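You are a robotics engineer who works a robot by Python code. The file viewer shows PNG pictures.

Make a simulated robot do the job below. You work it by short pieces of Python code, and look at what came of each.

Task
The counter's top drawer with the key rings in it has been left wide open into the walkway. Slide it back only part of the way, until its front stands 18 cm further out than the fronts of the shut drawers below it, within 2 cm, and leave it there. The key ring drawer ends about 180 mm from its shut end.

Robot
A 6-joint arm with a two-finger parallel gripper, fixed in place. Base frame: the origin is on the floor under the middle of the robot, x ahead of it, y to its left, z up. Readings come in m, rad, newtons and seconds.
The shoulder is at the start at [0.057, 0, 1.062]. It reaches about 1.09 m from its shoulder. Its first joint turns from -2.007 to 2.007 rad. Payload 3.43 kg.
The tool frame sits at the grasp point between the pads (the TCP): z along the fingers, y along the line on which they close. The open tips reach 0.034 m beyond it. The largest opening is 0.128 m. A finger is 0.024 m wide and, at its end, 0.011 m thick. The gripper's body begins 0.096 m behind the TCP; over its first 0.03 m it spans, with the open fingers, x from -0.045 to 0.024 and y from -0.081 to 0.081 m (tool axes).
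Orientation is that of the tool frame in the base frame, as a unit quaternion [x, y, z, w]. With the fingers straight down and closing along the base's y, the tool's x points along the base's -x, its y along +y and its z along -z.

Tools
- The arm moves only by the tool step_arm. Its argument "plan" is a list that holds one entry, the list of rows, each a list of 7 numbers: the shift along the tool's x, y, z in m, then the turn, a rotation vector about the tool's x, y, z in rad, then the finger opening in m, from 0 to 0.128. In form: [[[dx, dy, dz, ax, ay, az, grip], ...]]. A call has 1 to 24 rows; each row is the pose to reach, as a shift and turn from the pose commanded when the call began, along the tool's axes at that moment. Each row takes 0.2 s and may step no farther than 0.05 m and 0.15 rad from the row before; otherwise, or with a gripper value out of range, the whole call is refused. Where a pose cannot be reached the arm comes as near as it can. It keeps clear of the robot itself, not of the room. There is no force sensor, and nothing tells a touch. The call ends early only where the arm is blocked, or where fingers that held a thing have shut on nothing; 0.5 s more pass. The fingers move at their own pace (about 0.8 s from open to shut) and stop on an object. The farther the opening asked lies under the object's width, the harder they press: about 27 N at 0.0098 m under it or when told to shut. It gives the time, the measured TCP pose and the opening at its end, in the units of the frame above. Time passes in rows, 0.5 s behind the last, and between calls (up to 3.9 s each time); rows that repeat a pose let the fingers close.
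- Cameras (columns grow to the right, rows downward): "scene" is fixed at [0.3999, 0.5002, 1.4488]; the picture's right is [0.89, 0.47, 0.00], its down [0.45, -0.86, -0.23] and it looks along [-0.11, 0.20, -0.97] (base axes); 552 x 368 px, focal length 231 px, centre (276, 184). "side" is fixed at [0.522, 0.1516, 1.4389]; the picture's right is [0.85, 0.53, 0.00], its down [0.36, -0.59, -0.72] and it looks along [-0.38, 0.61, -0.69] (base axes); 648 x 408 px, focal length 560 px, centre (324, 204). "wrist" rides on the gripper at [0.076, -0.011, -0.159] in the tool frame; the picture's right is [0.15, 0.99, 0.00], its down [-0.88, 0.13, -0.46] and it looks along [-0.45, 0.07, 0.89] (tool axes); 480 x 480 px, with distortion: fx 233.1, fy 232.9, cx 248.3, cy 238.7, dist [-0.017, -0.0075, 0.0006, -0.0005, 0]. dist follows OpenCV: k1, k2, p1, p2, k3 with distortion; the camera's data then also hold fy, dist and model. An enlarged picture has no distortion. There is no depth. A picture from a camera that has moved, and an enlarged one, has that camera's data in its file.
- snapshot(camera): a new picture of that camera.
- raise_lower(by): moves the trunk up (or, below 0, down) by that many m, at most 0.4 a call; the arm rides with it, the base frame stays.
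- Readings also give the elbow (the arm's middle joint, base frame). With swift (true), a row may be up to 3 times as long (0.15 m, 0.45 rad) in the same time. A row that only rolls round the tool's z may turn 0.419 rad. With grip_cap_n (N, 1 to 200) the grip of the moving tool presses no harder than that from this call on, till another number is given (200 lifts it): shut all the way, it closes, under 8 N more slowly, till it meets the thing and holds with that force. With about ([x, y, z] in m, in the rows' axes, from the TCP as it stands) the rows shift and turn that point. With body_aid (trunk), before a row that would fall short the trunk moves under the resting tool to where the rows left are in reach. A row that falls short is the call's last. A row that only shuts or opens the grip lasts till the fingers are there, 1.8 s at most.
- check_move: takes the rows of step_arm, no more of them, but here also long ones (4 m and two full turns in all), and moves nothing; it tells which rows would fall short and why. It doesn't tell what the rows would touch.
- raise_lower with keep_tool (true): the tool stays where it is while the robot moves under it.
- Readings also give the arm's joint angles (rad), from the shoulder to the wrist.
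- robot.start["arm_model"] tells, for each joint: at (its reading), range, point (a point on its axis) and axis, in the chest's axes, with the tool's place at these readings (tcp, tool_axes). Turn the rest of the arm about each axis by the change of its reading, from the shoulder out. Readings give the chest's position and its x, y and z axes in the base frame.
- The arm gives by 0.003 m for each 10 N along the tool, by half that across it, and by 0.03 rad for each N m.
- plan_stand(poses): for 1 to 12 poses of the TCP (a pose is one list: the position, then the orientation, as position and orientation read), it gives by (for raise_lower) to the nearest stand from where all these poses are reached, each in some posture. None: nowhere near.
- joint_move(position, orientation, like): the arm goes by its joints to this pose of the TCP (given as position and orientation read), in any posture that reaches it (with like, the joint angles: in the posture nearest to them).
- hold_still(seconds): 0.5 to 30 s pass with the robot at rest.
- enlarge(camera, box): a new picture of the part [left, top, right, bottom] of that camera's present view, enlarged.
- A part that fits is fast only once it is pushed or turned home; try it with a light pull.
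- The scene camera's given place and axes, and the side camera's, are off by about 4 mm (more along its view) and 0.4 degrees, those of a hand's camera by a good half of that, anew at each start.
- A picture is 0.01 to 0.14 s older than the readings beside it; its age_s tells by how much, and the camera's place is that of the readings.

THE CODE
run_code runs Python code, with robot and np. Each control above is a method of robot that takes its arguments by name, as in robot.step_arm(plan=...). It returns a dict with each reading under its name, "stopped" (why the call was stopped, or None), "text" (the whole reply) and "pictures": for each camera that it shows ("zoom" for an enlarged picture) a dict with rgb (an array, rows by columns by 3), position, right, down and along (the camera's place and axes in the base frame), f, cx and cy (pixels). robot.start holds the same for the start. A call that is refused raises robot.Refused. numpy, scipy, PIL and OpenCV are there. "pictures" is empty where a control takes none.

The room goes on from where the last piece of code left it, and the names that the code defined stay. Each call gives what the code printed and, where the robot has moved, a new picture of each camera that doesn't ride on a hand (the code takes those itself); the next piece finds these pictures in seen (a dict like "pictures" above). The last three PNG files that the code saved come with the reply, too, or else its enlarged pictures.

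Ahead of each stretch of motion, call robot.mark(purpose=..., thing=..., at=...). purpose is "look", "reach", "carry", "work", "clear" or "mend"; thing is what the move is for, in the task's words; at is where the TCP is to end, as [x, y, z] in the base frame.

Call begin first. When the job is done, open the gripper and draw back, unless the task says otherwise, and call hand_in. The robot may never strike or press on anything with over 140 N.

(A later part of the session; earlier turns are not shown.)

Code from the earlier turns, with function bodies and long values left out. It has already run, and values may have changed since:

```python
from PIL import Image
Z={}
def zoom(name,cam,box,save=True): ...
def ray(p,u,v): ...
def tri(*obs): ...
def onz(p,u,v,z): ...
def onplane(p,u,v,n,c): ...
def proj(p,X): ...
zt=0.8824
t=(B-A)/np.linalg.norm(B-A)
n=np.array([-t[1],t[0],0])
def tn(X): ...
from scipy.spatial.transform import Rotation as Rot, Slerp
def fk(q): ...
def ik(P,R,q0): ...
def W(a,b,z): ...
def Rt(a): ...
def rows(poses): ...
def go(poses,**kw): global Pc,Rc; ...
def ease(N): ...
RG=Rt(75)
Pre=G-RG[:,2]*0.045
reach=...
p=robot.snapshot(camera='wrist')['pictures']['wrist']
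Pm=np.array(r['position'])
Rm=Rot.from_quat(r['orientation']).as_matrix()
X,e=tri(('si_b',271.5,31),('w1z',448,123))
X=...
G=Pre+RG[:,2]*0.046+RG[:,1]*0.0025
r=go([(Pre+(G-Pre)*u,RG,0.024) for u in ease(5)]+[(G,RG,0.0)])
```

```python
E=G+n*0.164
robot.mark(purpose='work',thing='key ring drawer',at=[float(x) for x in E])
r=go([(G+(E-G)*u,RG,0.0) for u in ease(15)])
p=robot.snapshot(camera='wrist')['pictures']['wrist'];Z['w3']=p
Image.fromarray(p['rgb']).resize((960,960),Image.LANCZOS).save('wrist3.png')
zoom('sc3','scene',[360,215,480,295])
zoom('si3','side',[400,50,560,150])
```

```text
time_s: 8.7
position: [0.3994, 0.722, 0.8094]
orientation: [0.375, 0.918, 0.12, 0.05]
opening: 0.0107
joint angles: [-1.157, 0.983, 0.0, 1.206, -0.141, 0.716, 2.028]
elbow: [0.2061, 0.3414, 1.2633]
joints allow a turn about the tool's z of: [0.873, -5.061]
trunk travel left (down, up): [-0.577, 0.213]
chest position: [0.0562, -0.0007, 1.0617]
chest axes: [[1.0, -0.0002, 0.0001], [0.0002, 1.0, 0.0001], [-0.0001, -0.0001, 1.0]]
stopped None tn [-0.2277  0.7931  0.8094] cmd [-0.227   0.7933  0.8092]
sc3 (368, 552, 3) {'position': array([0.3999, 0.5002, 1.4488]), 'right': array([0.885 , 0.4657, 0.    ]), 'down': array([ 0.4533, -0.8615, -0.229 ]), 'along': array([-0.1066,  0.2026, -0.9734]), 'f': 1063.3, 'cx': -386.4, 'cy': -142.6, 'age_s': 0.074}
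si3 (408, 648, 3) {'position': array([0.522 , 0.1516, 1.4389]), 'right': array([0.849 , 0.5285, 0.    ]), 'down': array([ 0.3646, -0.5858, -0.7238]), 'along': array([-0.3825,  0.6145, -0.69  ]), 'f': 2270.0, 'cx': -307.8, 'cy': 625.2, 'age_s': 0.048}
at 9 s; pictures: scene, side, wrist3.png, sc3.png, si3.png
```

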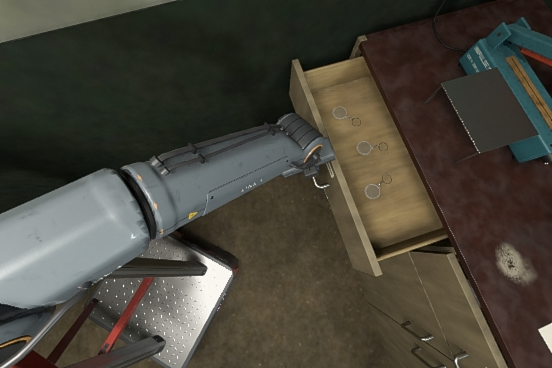

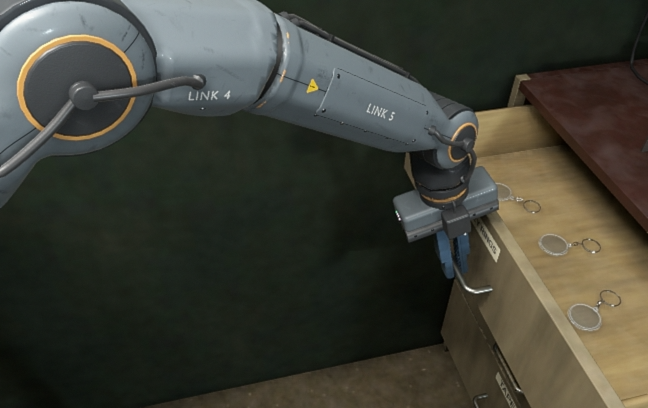

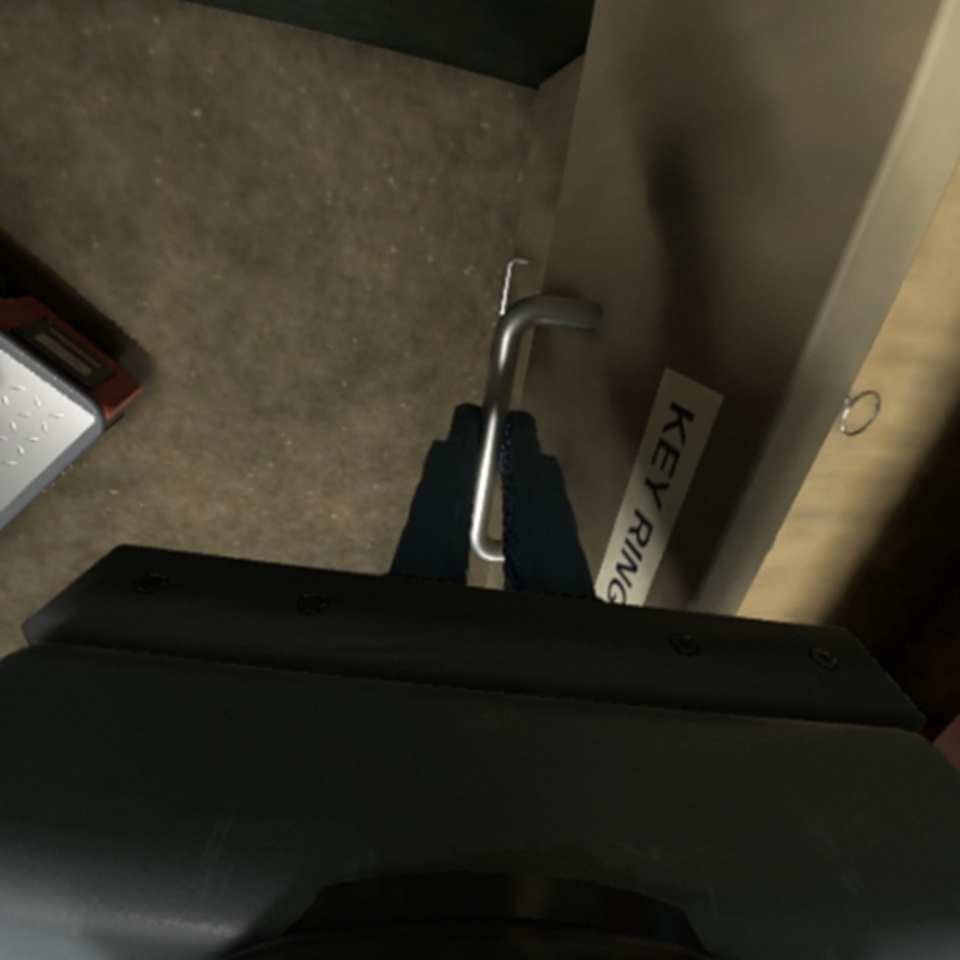

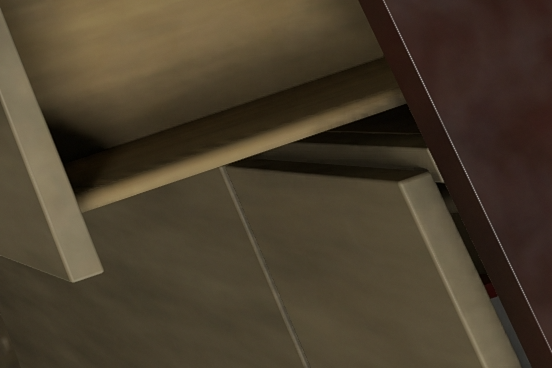

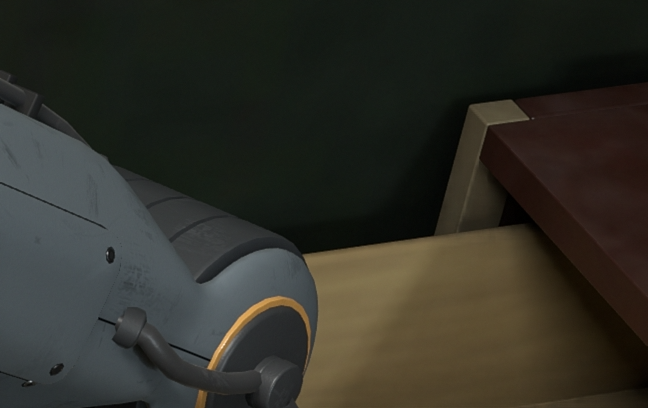

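```python
a=tn(onz('sc3',72,282,zt));b=tn(onz('sc3',399,182,zt));print(a,b,b[1]-a[1])
zoom('si4','side',[430,318,560,408])
zoom('w4','wrist',[225,105,305,185])
zoom('sc4','scene',[300,160,400,260])
```

```text
[0.0787 0.8302 0.8824] [0.0839 1.0084 0.8824] 0.1781930876931912
si4 (408, 648, 3) {'position': array([0.522 , 0.1516, 1.4389]), 'right': array([0.849 , 0.5285, 0.    ]), 'down': array([ 0.3646, -0.5858, -0.7238]), 'along': array([-0.3825,  0.6145, -0.69  ]), 'f': 2540.9, 'cx': -451.2, 'cy': -516.8, 'age_s': 0.048}
w4 (480, 480, 3) {'position': array([0.3089, 0.7396, 0.9614]), 'right': array([0.5662, 0.7846, 0.2526]), 'down': array([ 0.6343, -0.6105,  0.4743]), 'along': array([ 0.5264, -0.1083, -0.8433]), 'f': 1375.9, 'cx': 139.9, 'cy': 797.3, 'age_s': 0.021}
sc4 (368, 552, 3) {'position': array([0.3999, 0.5002, 1.4488]), 'right': array([0.885 , 0.4657, 0.    ]), 'down': array([ 0.4533, -0.8615, -0.229 ]), 'along': array([-0.1066,  0.2026, -0.9734]), 'f': 850.7, 'cx': 3.7, 'cy': 88.3, 'age_s': 0.074}
at 9 s; pictures: si4.png, w4.png, sc4.png
```

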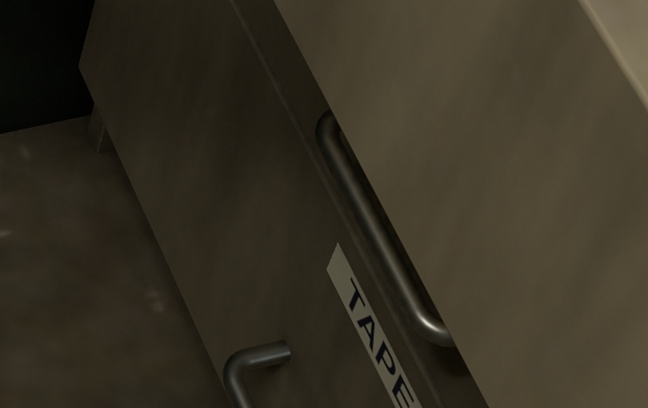

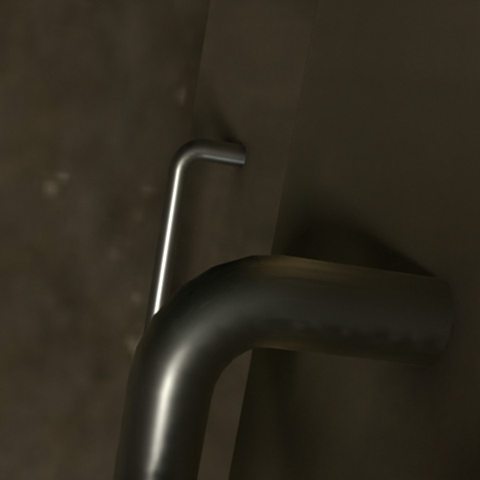

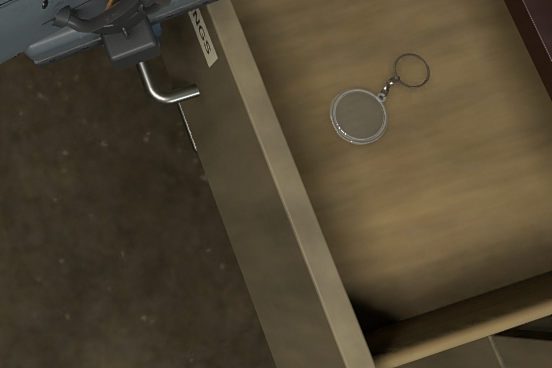

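```python
X,e=tri(('si4',289,351),('w4',245,153));print(tn(X),e)
print(tn(onplane('si4',289,351,t,-0.2825)),tn(onplane('si4',79,66,t,-0.534)))
print(tn(onz('w4',448,322,0.7905)))
Q0=E-RG[:,1]*0.0;Q1=E-RG[:,2]*0.11;Q2=E-RG[:,2]*0.16-n*0.08
back=[((1-u)**2*Q0+2*u*(1-u)*Q1+u*u*Q2,RG,0.024+0.056*np.clip((u-0.45)/0.45,0,1)) for u in ease(10)]
for P,R,g in back: print(RG.T@(P-E),tn(P+R[:,2]*.034+R[:,1]*(g/2+.011)),round(g,3))
```

```text
[-0.2859  1.0073  0.1836] [0.0024, 0.0024]
[-0.2825  1.0014  0.1915] [-0.534   1.0008  0.0849]
[-0.2843  0.8321  0.7905]
[-0.     -0.0001 -0.0061] [-0.227   0.8227  0.7883] 0.024
[ 0.     -0.0008 -0.0225] [-0.227   0.8177  0.8038] 0.024
[ 0.     -0.0036 -0.0457] [-0.227   0.809   0.8255] 0.024
[-0.     -0.0096 -0.0726] [-0.227   0.7963  0.85  ] 0.024
[-0.     -0.0193 -0.1002] [-0.227   0.7828  0.8749] 0.03
[-0.     -0.0324 -0.1261] [-0.227   0.7723  0.8989] 0.049
[-0.     -0.0475 -0.1483] [-0.227   0.7602  0.9187] 0.066
[-0.     -0.062  -0.1656] [-0.227   0.7484  0.9334] 0.08
[-0.     -0.073  -0.1767] [-0.227   0.7351  0.9414] 0.08
[-0.     -0.0773 -0.1807] [-0.227   0.73    0.9441] 0.08
at 9 s; pictures: none, as the robot has not moved
```

```python
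robot.mark(purpose='clear',thing='key ring drawer',at=[float(x) for x in Q2])
r=go([(E,RG,0.024)]+back)
zoom('sc5','scene',[360,215,480,295])
zoom('sc6','scene',[270,25,390,105])
```

```text
time_s: 11.8
position: [0.3134, 0.6352, 0.9653]
orientation: [0.379, 0.916, 0.119, 0.049]
opening: 0.0799
joint angles: [-1.227, 0.541, 0.0, 1.604, -0.157, 0.768, 2.112]
elbow: [0.1412, 0.2346, 1.402]
joints allow a turn about the tool's z of: [0.873, -5.061]
trunk travel left (down, up): [-0.577, 0.213]
chest position: [0.0562, -0.0005, 1.0617]
chest axes: [[1.0, 0.0, 0.0], [0.0, 1.0, -0.0001], [0.0, 0.0001, 1.0]]
stopped None tn [-0.2272  0.6709  0.9653] cmd [-0.227   0.6719  0.9638]
sc5 (368, 552, 3) {'position': array([0.3999, 0.5002, 1.4488]), 'right': array([0.885 , 0.4657, 0.    ]), 'down': array([ 0.4533, -0.8615, -0.229 ]), 'along': array([-0.1066,  0.2026, -0.9734]), 'f': 1063.3, 'cx': -386.4, 'cy': -142.6, 'age_s': 0.043}
sc6 (368, 552, 3) {'position': array([0.3999, 0.5002, 1.4488]), 'right': array([0.885 , 0.4657, 0.    ]), 'down': array([ 0.4533, -0.8615, -0.229 ]), 'along': array([-0.1066,  0.2026, -0.9734]), 'f': 1063.3, 'cx': 27.6, 'cy': 731.4, 'age_s': 0.043}
at 12 s; pictures: scene, side, sc5.png, sc6.png
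```

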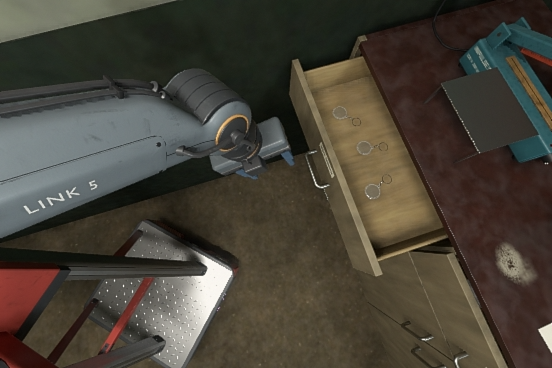

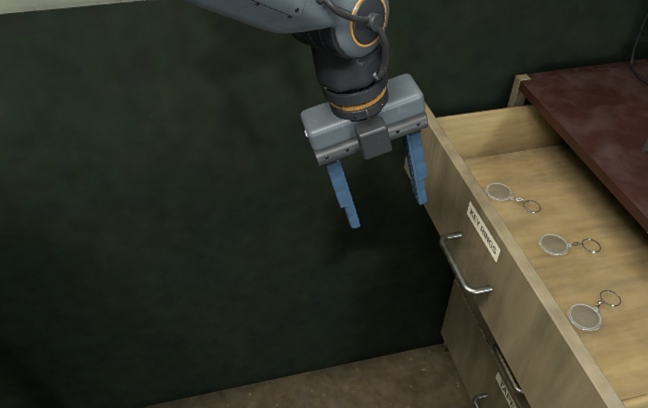

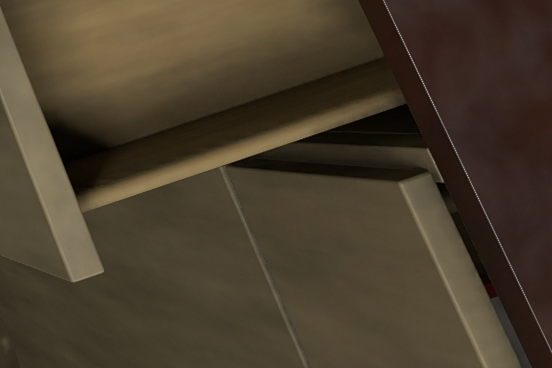

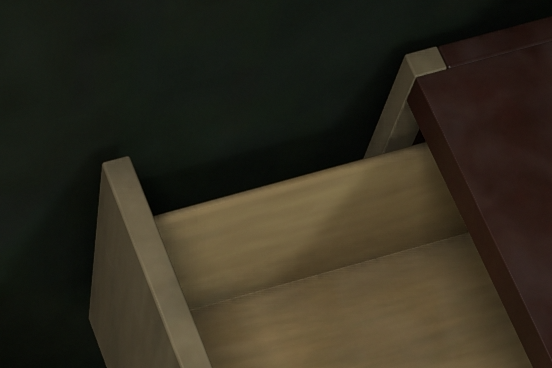

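Request:
hand_in()

```text
Handed in.
```

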